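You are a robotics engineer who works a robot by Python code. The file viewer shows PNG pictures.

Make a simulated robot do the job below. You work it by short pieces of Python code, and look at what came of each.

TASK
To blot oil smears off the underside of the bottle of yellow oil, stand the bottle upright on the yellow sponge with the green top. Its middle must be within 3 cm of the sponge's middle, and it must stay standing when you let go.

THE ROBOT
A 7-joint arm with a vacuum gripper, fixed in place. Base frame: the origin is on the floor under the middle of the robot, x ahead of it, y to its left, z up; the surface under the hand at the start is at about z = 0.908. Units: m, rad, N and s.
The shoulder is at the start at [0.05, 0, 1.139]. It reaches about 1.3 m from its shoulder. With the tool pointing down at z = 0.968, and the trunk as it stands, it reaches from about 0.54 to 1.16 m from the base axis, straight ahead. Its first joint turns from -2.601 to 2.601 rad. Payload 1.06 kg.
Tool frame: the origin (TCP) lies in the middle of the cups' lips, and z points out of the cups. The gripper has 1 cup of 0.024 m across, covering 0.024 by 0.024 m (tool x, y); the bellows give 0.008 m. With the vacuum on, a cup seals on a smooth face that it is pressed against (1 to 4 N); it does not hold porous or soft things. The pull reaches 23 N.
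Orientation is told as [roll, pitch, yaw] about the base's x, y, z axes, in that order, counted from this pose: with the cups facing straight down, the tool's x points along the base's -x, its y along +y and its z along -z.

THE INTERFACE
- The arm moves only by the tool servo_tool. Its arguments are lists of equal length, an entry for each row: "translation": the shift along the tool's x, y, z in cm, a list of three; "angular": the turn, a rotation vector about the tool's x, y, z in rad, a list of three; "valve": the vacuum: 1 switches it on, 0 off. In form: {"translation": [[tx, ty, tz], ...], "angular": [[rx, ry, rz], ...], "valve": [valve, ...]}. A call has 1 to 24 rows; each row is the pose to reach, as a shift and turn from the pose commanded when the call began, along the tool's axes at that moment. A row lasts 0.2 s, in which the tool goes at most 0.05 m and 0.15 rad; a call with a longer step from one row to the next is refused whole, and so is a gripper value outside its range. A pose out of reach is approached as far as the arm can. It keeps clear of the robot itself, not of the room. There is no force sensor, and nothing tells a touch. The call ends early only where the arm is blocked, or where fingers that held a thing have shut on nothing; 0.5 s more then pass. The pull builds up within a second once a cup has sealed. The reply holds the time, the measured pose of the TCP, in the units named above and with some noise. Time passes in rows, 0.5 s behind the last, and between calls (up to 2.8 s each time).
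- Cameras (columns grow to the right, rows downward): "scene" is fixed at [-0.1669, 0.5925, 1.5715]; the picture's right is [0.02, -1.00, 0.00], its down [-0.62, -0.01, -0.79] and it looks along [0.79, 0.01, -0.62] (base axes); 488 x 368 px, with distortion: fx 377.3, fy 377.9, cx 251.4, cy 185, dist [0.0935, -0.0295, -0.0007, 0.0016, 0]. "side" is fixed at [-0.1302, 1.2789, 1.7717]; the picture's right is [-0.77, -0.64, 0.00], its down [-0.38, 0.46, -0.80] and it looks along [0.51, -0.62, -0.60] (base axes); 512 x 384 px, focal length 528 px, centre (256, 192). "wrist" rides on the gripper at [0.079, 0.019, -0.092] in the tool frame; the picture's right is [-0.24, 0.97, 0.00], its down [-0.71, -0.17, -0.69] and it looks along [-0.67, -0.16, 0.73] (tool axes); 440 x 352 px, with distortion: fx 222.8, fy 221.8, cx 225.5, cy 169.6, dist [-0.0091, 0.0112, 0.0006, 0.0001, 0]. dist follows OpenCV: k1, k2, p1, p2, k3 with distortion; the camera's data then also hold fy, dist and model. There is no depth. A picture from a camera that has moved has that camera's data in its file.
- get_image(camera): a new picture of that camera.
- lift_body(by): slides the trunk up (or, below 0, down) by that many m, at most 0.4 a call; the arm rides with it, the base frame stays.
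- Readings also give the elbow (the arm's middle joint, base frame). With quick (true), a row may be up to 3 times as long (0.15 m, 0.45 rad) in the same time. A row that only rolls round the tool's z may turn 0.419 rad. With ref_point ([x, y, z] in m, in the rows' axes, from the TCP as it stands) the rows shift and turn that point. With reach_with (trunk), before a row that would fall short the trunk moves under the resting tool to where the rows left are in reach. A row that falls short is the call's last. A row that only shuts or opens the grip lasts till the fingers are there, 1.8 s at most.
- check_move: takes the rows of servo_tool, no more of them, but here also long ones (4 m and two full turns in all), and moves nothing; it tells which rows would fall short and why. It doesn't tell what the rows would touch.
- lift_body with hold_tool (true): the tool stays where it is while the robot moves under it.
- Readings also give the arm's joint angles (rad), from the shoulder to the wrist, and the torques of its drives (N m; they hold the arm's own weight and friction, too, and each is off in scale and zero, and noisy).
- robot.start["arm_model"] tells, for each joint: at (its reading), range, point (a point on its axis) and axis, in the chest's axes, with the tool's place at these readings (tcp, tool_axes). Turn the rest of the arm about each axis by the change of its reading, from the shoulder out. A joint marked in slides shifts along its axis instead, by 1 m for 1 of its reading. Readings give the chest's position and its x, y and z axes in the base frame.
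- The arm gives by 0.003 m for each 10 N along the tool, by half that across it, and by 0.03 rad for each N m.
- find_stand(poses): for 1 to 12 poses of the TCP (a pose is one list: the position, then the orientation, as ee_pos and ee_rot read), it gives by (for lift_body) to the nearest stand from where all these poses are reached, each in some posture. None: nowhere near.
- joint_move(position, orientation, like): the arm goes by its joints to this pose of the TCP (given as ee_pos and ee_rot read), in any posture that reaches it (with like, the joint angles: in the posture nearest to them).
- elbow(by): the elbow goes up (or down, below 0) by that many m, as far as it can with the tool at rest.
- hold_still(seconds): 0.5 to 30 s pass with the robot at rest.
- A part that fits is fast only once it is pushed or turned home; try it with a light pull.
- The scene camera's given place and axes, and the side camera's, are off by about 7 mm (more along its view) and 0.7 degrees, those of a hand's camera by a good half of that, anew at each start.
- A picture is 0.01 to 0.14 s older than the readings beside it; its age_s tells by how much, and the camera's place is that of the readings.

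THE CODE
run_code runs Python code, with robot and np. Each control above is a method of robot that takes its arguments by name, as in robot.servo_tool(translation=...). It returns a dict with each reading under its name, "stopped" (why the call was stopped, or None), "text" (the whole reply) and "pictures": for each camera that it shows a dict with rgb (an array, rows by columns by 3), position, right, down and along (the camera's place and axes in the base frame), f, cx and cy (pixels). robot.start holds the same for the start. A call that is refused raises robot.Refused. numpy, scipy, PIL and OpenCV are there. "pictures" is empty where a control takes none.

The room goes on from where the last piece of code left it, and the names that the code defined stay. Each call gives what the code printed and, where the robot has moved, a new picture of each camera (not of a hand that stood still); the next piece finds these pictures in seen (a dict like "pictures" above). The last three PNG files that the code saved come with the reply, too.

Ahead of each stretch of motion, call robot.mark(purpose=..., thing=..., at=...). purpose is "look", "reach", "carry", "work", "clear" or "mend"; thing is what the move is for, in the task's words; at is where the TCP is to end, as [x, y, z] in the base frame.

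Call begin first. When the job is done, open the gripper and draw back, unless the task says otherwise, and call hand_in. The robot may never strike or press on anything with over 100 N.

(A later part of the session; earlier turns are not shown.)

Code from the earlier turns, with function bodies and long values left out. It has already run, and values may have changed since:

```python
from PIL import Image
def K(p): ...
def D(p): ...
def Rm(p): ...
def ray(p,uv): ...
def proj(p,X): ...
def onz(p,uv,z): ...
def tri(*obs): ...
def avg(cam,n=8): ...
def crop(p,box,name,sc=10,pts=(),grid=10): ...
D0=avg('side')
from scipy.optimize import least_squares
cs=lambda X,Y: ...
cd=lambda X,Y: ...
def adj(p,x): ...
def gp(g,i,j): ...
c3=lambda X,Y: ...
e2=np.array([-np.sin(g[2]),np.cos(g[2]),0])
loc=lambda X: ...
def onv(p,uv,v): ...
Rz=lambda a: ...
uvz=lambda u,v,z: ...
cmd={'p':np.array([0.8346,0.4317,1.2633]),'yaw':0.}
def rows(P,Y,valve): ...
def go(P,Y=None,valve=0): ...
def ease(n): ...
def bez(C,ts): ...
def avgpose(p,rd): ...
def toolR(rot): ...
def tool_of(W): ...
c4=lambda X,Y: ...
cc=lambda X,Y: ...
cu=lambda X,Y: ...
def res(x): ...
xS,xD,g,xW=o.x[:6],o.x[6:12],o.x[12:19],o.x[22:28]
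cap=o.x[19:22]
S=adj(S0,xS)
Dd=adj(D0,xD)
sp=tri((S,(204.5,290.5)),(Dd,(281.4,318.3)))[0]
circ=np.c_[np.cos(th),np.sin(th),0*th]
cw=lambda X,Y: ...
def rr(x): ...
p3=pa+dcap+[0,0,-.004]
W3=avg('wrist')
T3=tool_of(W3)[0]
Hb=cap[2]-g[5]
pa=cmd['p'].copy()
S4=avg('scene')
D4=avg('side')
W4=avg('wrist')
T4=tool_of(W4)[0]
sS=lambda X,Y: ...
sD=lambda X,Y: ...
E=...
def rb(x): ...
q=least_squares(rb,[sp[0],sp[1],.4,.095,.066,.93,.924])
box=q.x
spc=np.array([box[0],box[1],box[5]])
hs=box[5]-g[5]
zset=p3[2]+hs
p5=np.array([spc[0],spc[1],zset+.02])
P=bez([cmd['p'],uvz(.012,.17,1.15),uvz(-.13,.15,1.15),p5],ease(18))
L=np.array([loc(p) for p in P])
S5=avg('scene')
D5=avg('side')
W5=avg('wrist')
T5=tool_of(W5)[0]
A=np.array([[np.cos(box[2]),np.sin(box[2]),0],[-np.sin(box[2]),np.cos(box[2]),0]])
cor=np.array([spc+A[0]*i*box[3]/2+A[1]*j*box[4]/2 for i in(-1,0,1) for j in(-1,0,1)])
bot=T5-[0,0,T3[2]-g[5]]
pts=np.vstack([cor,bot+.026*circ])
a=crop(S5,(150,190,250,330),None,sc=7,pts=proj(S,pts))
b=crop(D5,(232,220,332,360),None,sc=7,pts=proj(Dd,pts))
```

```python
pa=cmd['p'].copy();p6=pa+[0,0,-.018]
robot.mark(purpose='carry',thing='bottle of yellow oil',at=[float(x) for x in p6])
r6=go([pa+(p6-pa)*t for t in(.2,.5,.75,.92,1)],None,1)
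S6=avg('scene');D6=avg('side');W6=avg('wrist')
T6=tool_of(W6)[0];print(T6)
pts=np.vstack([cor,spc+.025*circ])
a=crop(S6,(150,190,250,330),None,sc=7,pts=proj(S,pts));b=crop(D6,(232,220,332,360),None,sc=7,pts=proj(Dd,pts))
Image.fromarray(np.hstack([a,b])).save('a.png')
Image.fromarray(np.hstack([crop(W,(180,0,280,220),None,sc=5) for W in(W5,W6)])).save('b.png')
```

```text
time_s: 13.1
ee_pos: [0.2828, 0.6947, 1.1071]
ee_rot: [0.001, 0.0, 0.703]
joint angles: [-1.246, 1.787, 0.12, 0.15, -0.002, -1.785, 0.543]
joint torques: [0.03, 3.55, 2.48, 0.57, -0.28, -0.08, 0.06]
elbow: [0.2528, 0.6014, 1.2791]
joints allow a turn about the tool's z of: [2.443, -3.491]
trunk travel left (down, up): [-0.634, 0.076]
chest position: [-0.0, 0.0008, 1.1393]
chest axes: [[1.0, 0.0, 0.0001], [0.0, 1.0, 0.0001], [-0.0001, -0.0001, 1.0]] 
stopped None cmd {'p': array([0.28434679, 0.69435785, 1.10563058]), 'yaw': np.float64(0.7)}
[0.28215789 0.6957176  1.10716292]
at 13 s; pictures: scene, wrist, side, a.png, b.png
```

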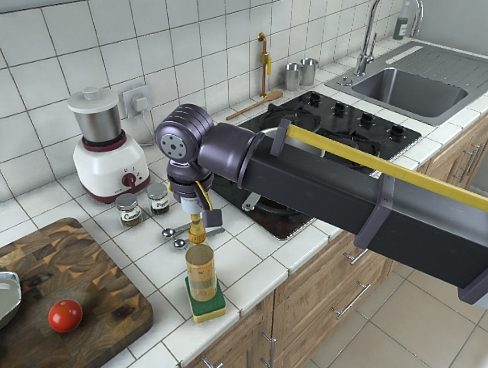

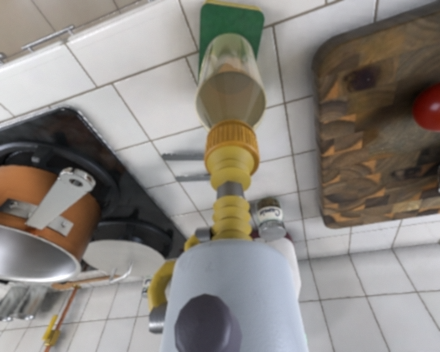

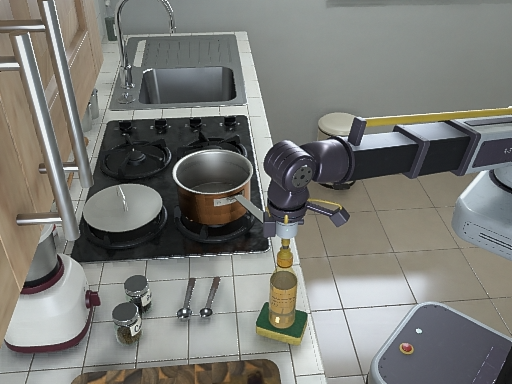

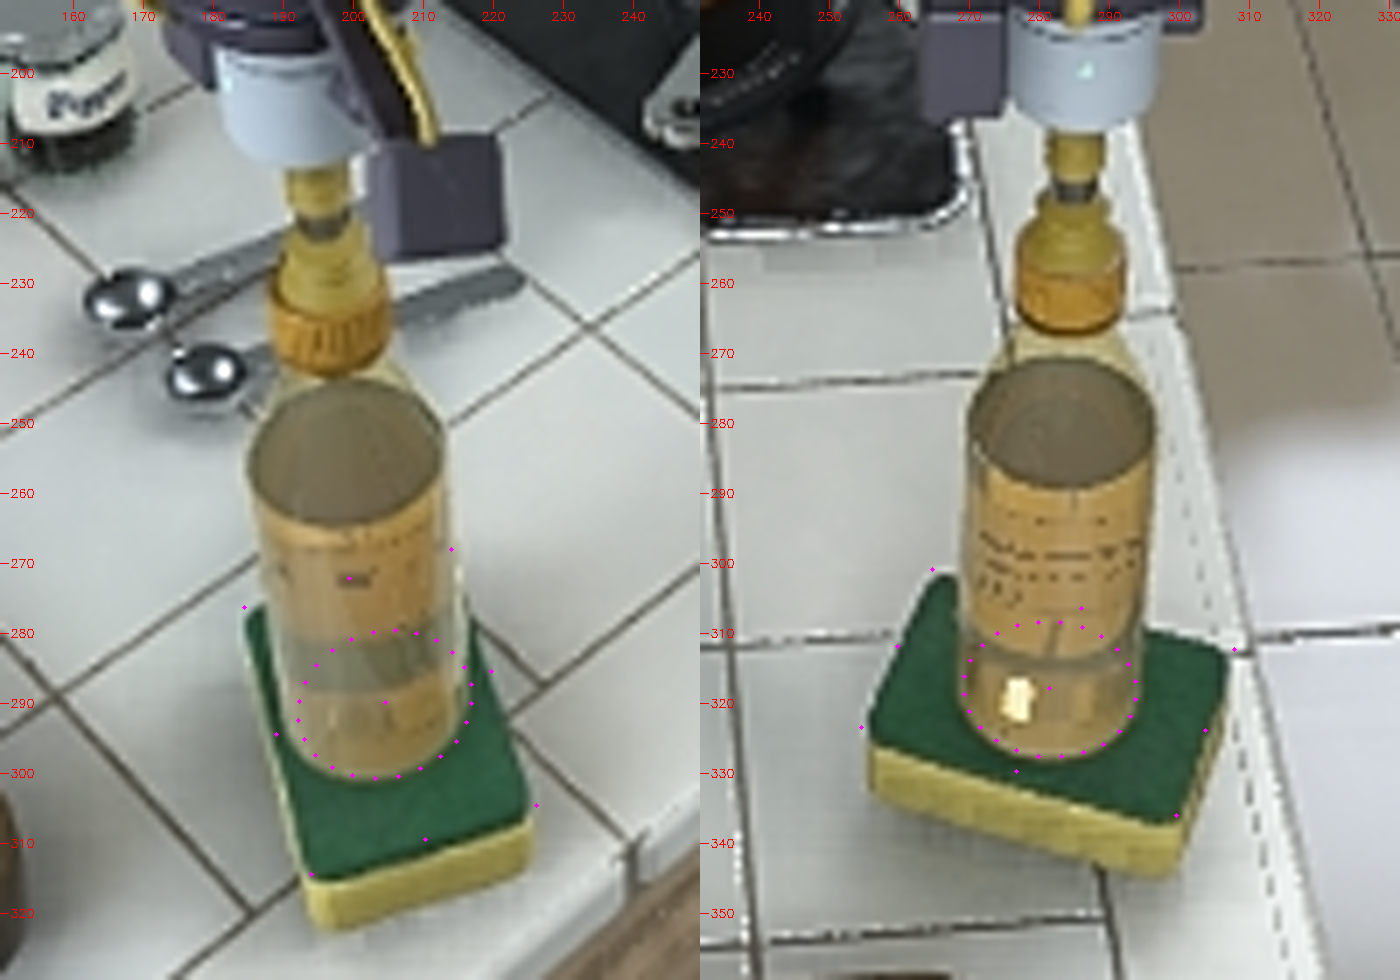

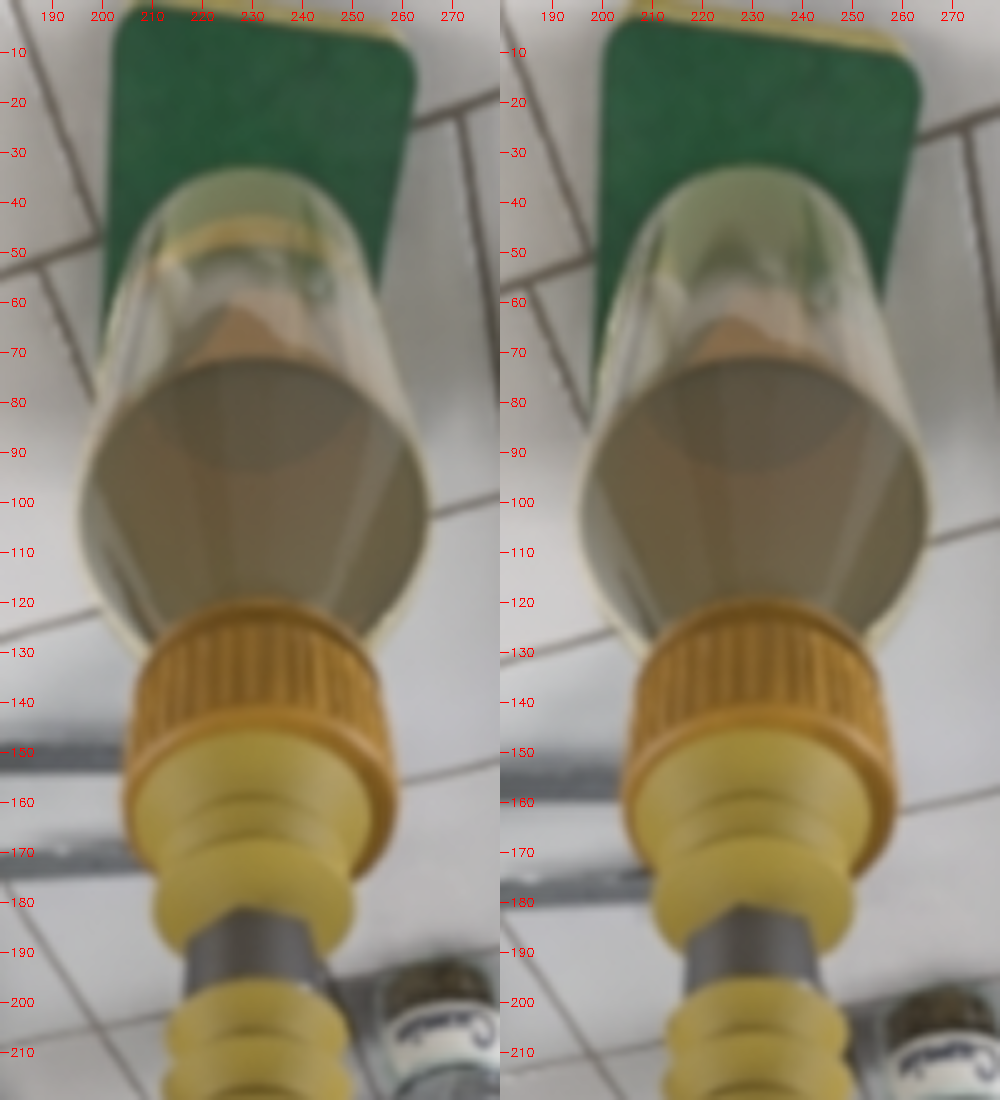

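```python
p7=cmd['p']+[0,0,-.002]
robot.mark(purpose='carry',thing='bottle of yellow oil',at=[float(x) for x in p7])
go([p7],None,1)
W7a=avg('wrist',4)
p8=p7+[0,0,.11]
robot.mark(purpose='clear',thing='bottle of yellow oil',at=[float(x) for x in p8])
go([p7,p7],None,0)
S7=avg('scene');D7=avg('side');W7=avg('wrist')
a=crop(S7,(150,190,250,330),None,sc=7,pts=proj(S,pts));b=crop(D7,(232,220,332,360),None,sc=7,pts=proj(Dd,pts))
Image.fromarray(np.hstack([a,b])).save('a.png')
Image.fromarray(np.hstack([crop(W,(180,0,280,220),None,sc=5) for W in(W6,W7a,W7)])).save('b.png')
```

```text
time_s: 13.6
ee_pos: [0.283, 0.6941, 1.1063]
ee_rot: [0.001, 0.0, 0.703]
joint angles: [-1.246, 1.785, 0.12, 0.15, -0.002, -1.784, 0.543]
joint torques: [0.53, 1.87, 2.51, 0.69, -0.11, -0.09, 0.02]
elbow: [0.2526, 0.6013, 1.2758]
joints allow a turn about the tool's z of: [2.443, -3.491]
trunk travel left (down, up): [-0.634, 0.076]
chest position: [-0.0001, 0.0007, 1.1393]
chest axes: [[1.0, 0.0, 0.0001], [0.0, 1.0, 0.0002], [-0.0001, -0.0002, 1.0]] 
stopped None cmd {'p': array([0.28434679, 0.69435785, 1.10363058]), 'yaw': np.float64(0.7)}
time_s: 14.6
ee_pos: [0.2845, 0.694, 1.1047]
ee_rot: [0.001, 0.0, 0.703]
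joint angles: [-1.246, 1.784, 0.12, 0.148, -0.002, -1.782, 0.543]
joint torques: [0.07, 21.61, 7.61, 6.03, -0.08, -0.25, 0.06]
elbow: [0.252, 0.6002, 1.2778]
joints allow a turn about the tool's z of: [2.443, -3.491]
trunk travel left (down, up): [-0.634, 0.076]
chest position: [-0.0, 0.0009, 1.1392]
chest axes: [[1.0, 0.0, 0.0001], [0.0, 1.0, 0.0], [-0.0001, 0.0, 1.0]] 
stopped None cmd {'p': array([0.28434679, 0.69435785, 1.10363058]), 'yaw': np.float64(0.7)}
at 15 s; pictures: scene, wrist, side, a.png, b.png
```

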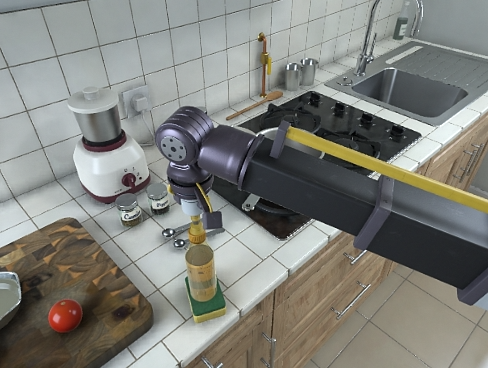

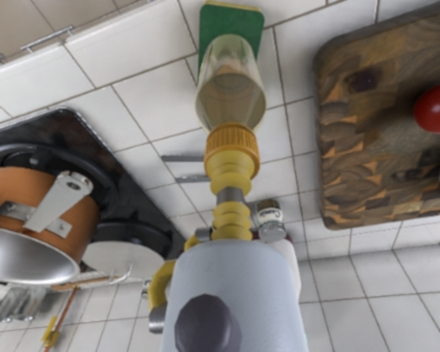

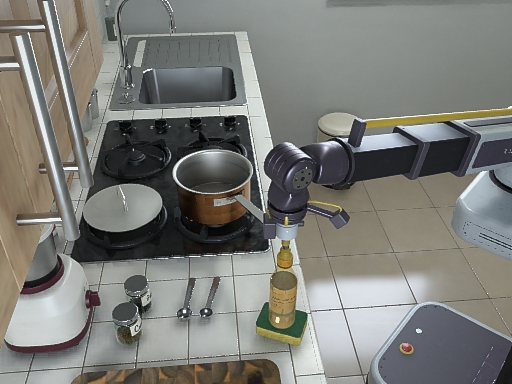

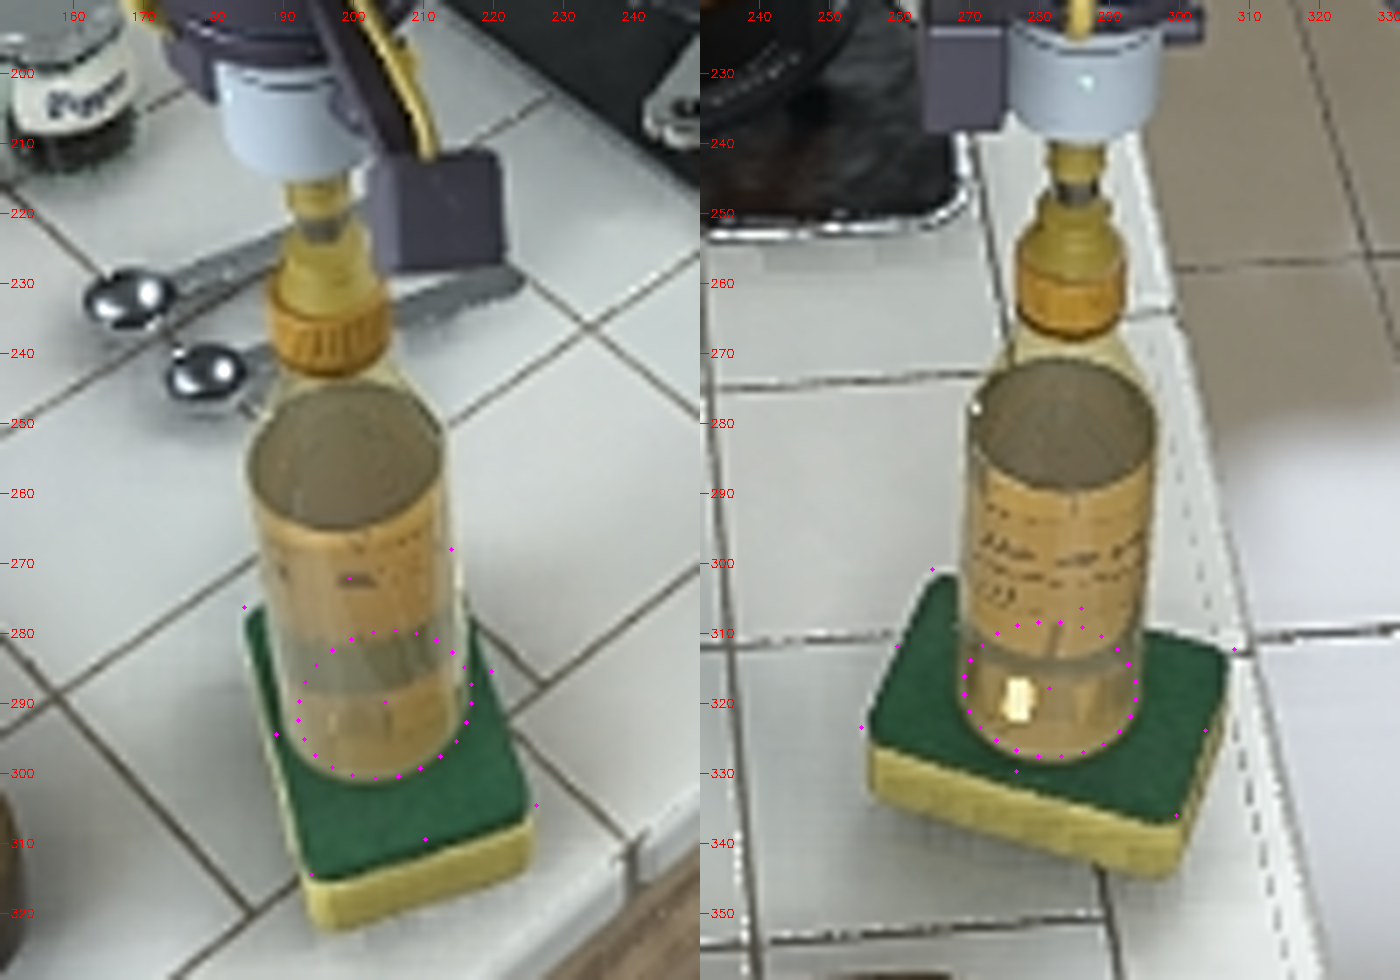

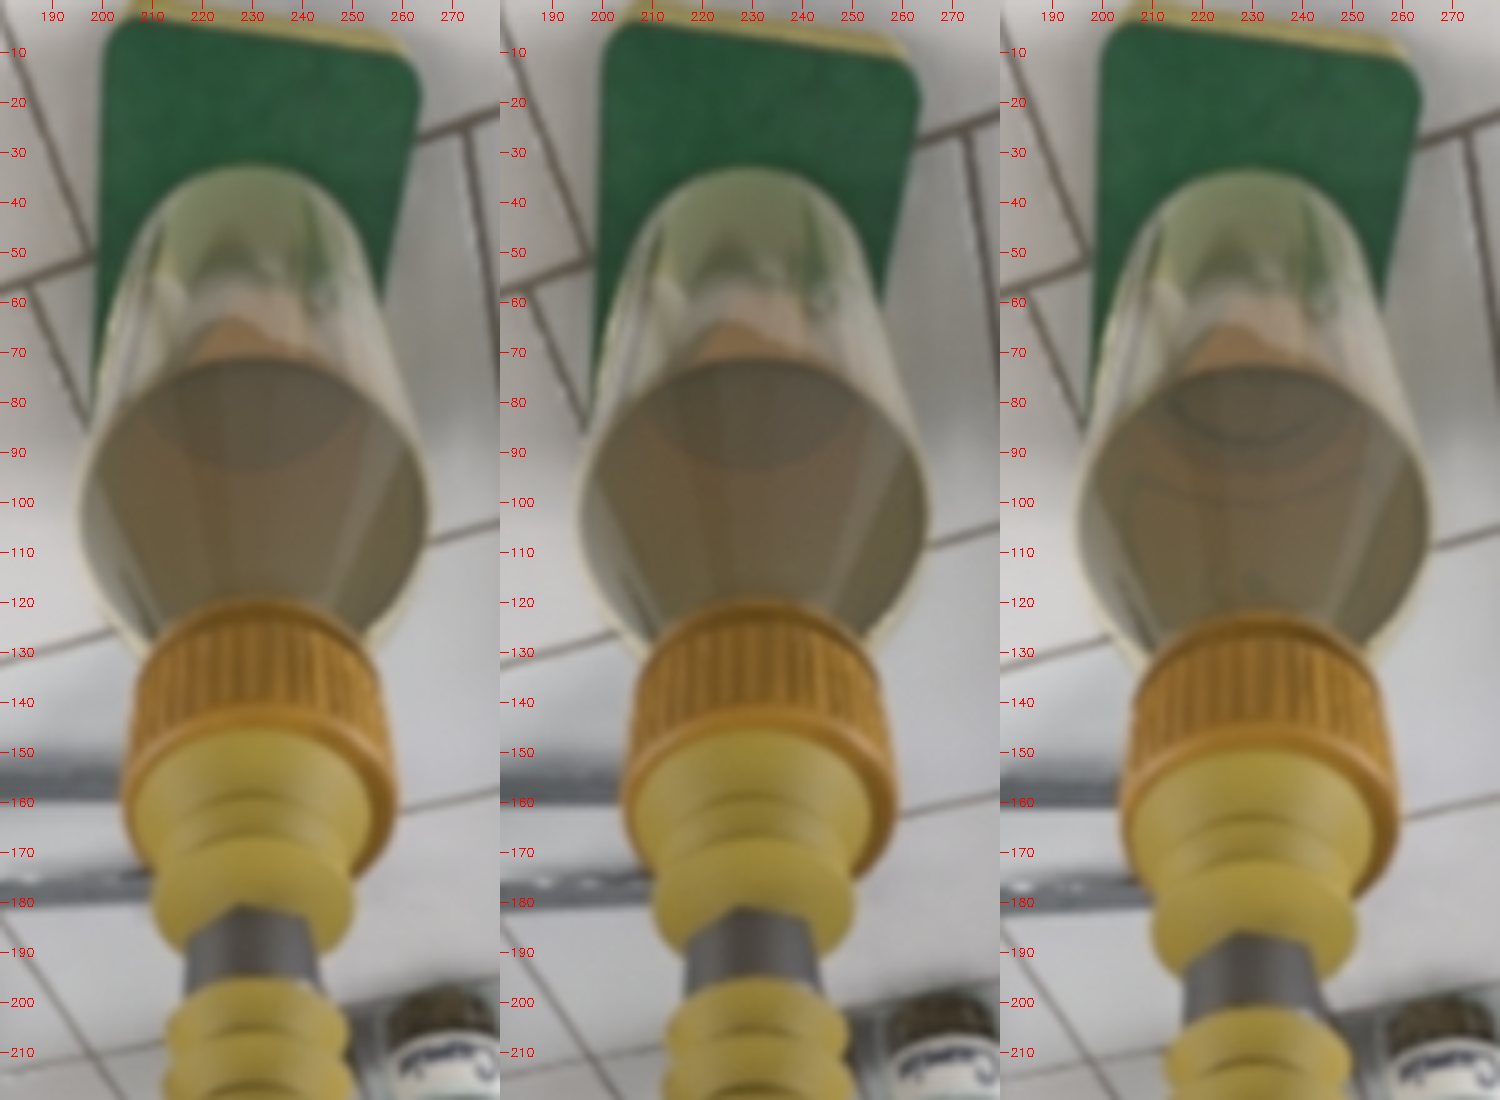

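```python
p8=p7+[0,0,.125]
robot.mark(purpose='clear',thing='bottle of yellow oil',at=[float(x) for x in p8])
go([p7+[0,0,h] for h in(.003,.009,.02,.042,.07,.098,.117,.125)],None,0)
S8=avg('scene');D8=avg('side')
a=crop(S8,(150,190,250,330),None,sc=7,pts=proj(S,np.vstack([pts,spc+[0,0,Hb]])));b=crop(D8,(232,220,332,360),None,sc=7,pts=proj(Dd,np.vstack([pts,spc+[0,0,Hb]])))
Image.fromarray(np.hstack([a,b])).save('a.png')
Image.fromarray(np.hstack([crop(p,(0,120,340,384),None,sc=2,grid=50) for p in(D0,D8)])).save('b.png')
```

```text
time_s: 16.6
ee_pos: [0.2851, 0.6935, 1.2287]
ee_rot: [0.001, -0.002, 0.703]
joint angles: [-1.246, 1.939, 0.138, 0.166, -0.002, -1.937, 0.541]
joint torques: [0.09, 22.92, 13.66, 10.89, -0.06, -0.3, 0.02]
elbow: [0.2533, 0.6034, 1.3868]
joints allow a turn about the tool's z of: [2.443, -0.524]
trunk travel left (down, up): [-0.634, 0.076]
chest position: [0.0001, 0.0011, 1.1392]
chest axes: [[1.0, 0.0, 0.0], [0.0, 1.0, -0.0002], [0.0, 0.0002, 1.0]] 
stopped None cmd {'p': array([0.28434679, 0.69435785, 1.22863058]), 'yaw': np.float64(0.7)}
at 17 s; pictures: scene, wrist, side, a.png, b.png
```

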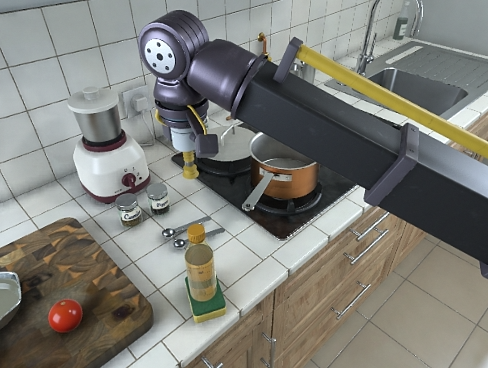

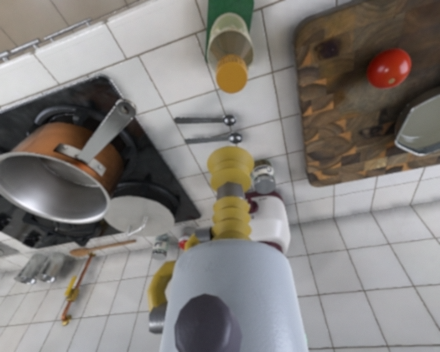

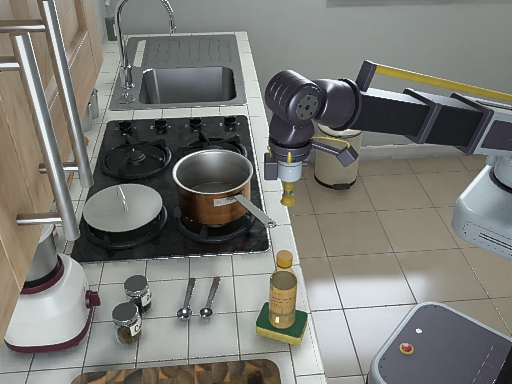

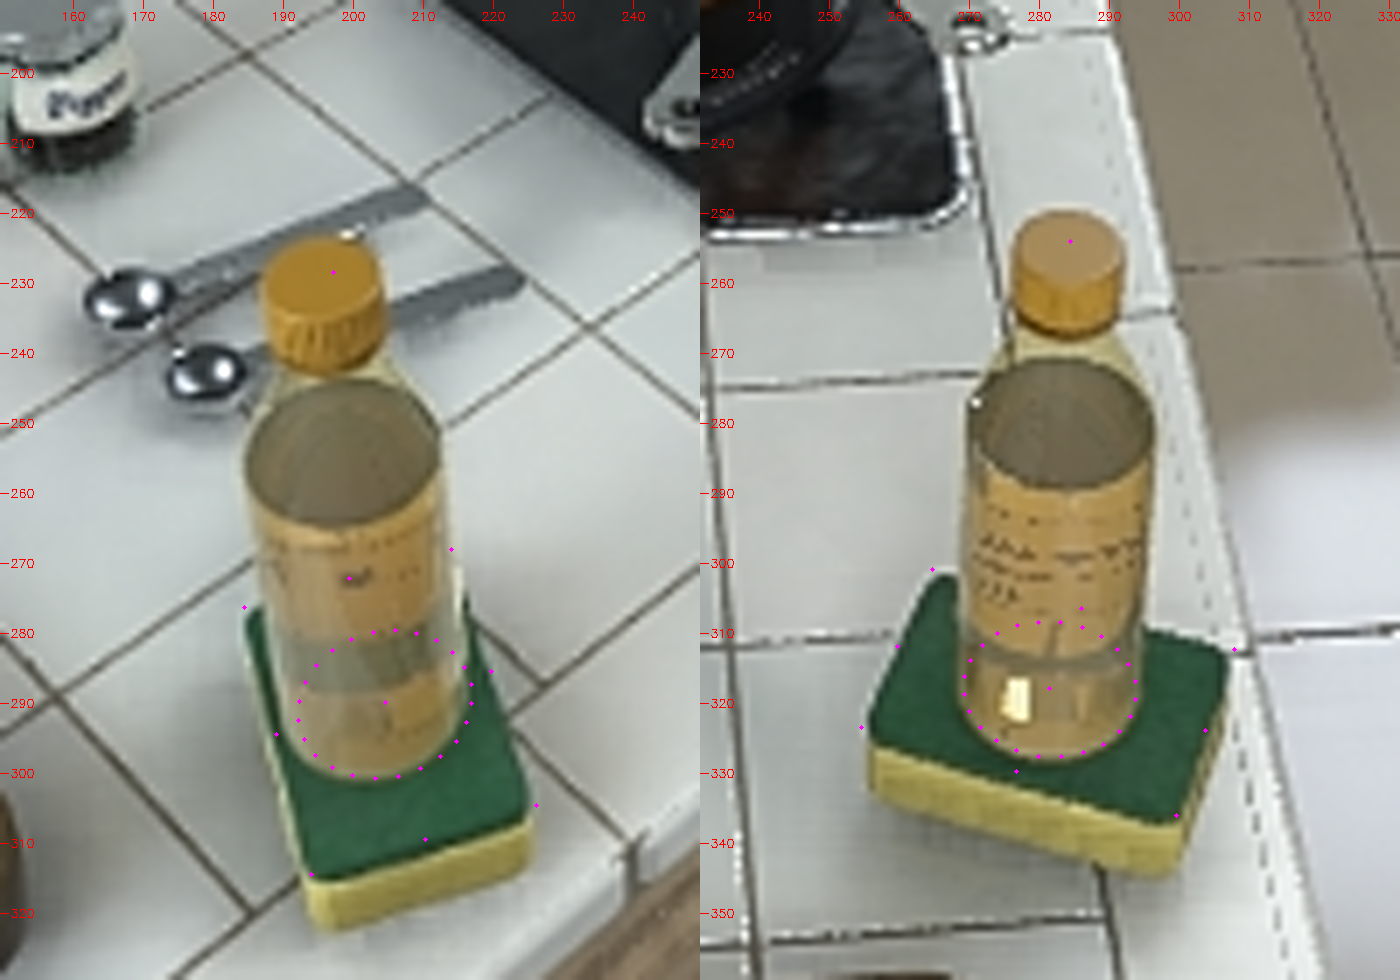

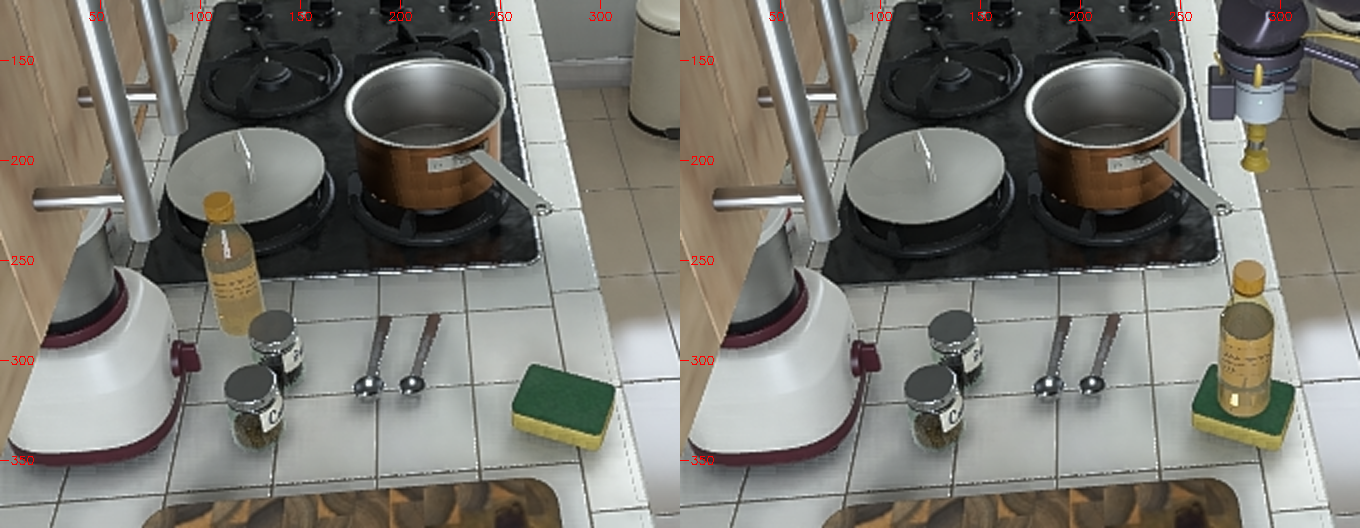

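```python
robot.hold_still(seconds=2)
S9=avg('scene');D9=avg('side')
c=tri((S,(195.4,229.2)),(Dd,(284.3,255.0)))[0];print('cap',c,'offset',c[:2]-spc[:2],np.linalg.norm(c[:2]-spc[:2]))
Image.fromarray(np.hstack([crop(p,(175,215,235,330),None,sc=6) for p in(S8,S9)]+[crop(p,(252,240,312,355),None,sc=6) for p in(D8,D9)])).save('a.png')
```

```text
cap [0.28250884 0.69711714 1.10734682] offset [-0.00183795  0.0027593 ] 0.0033153864985933875
at 19 s; pictures: scene, wrist, side, a.png
```

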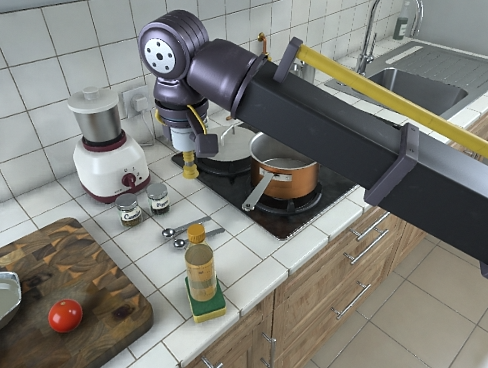

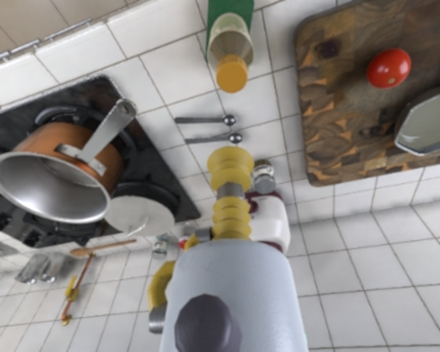

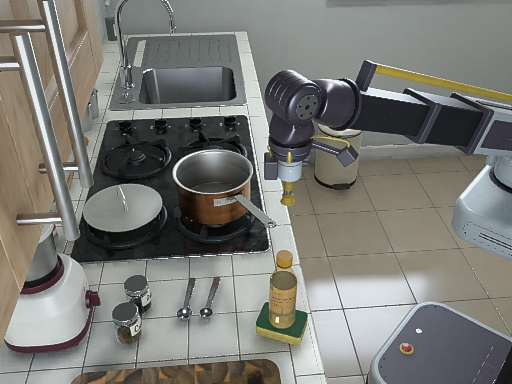

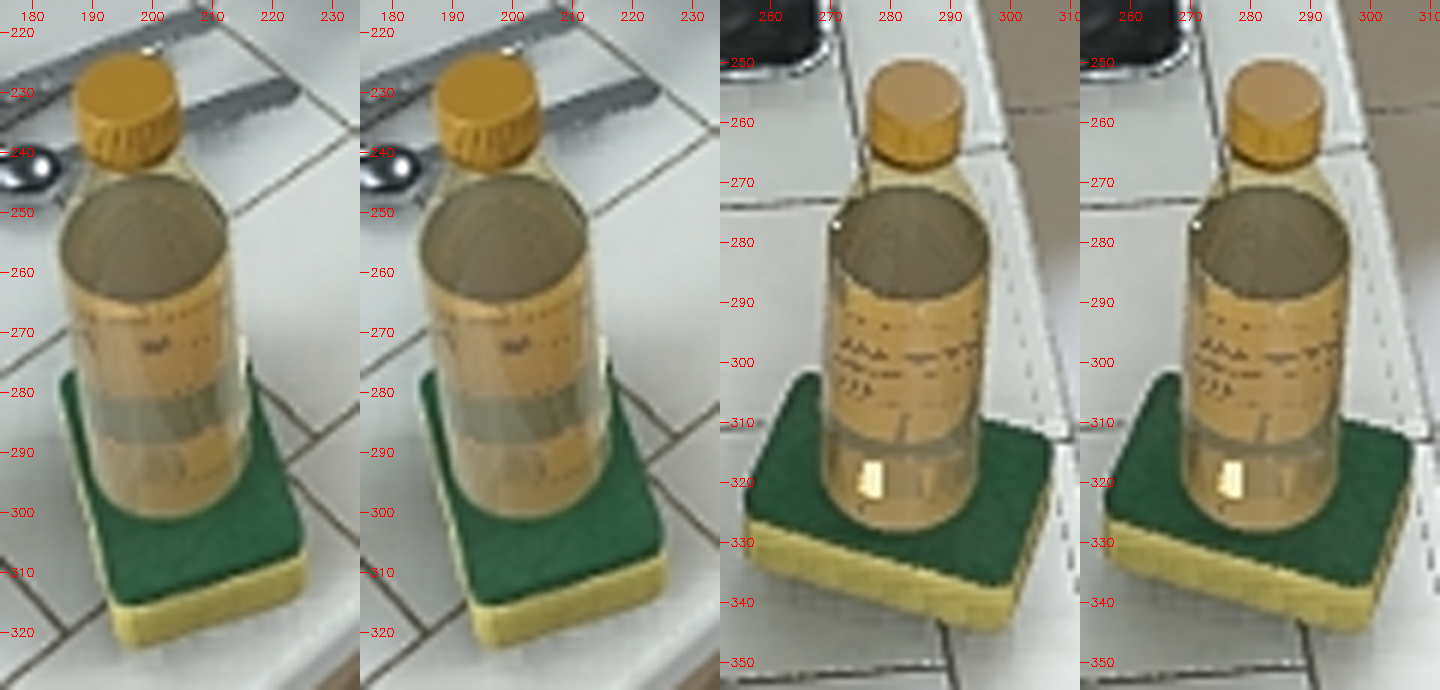

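Request:
hand_in()

```text
Handed in.
```

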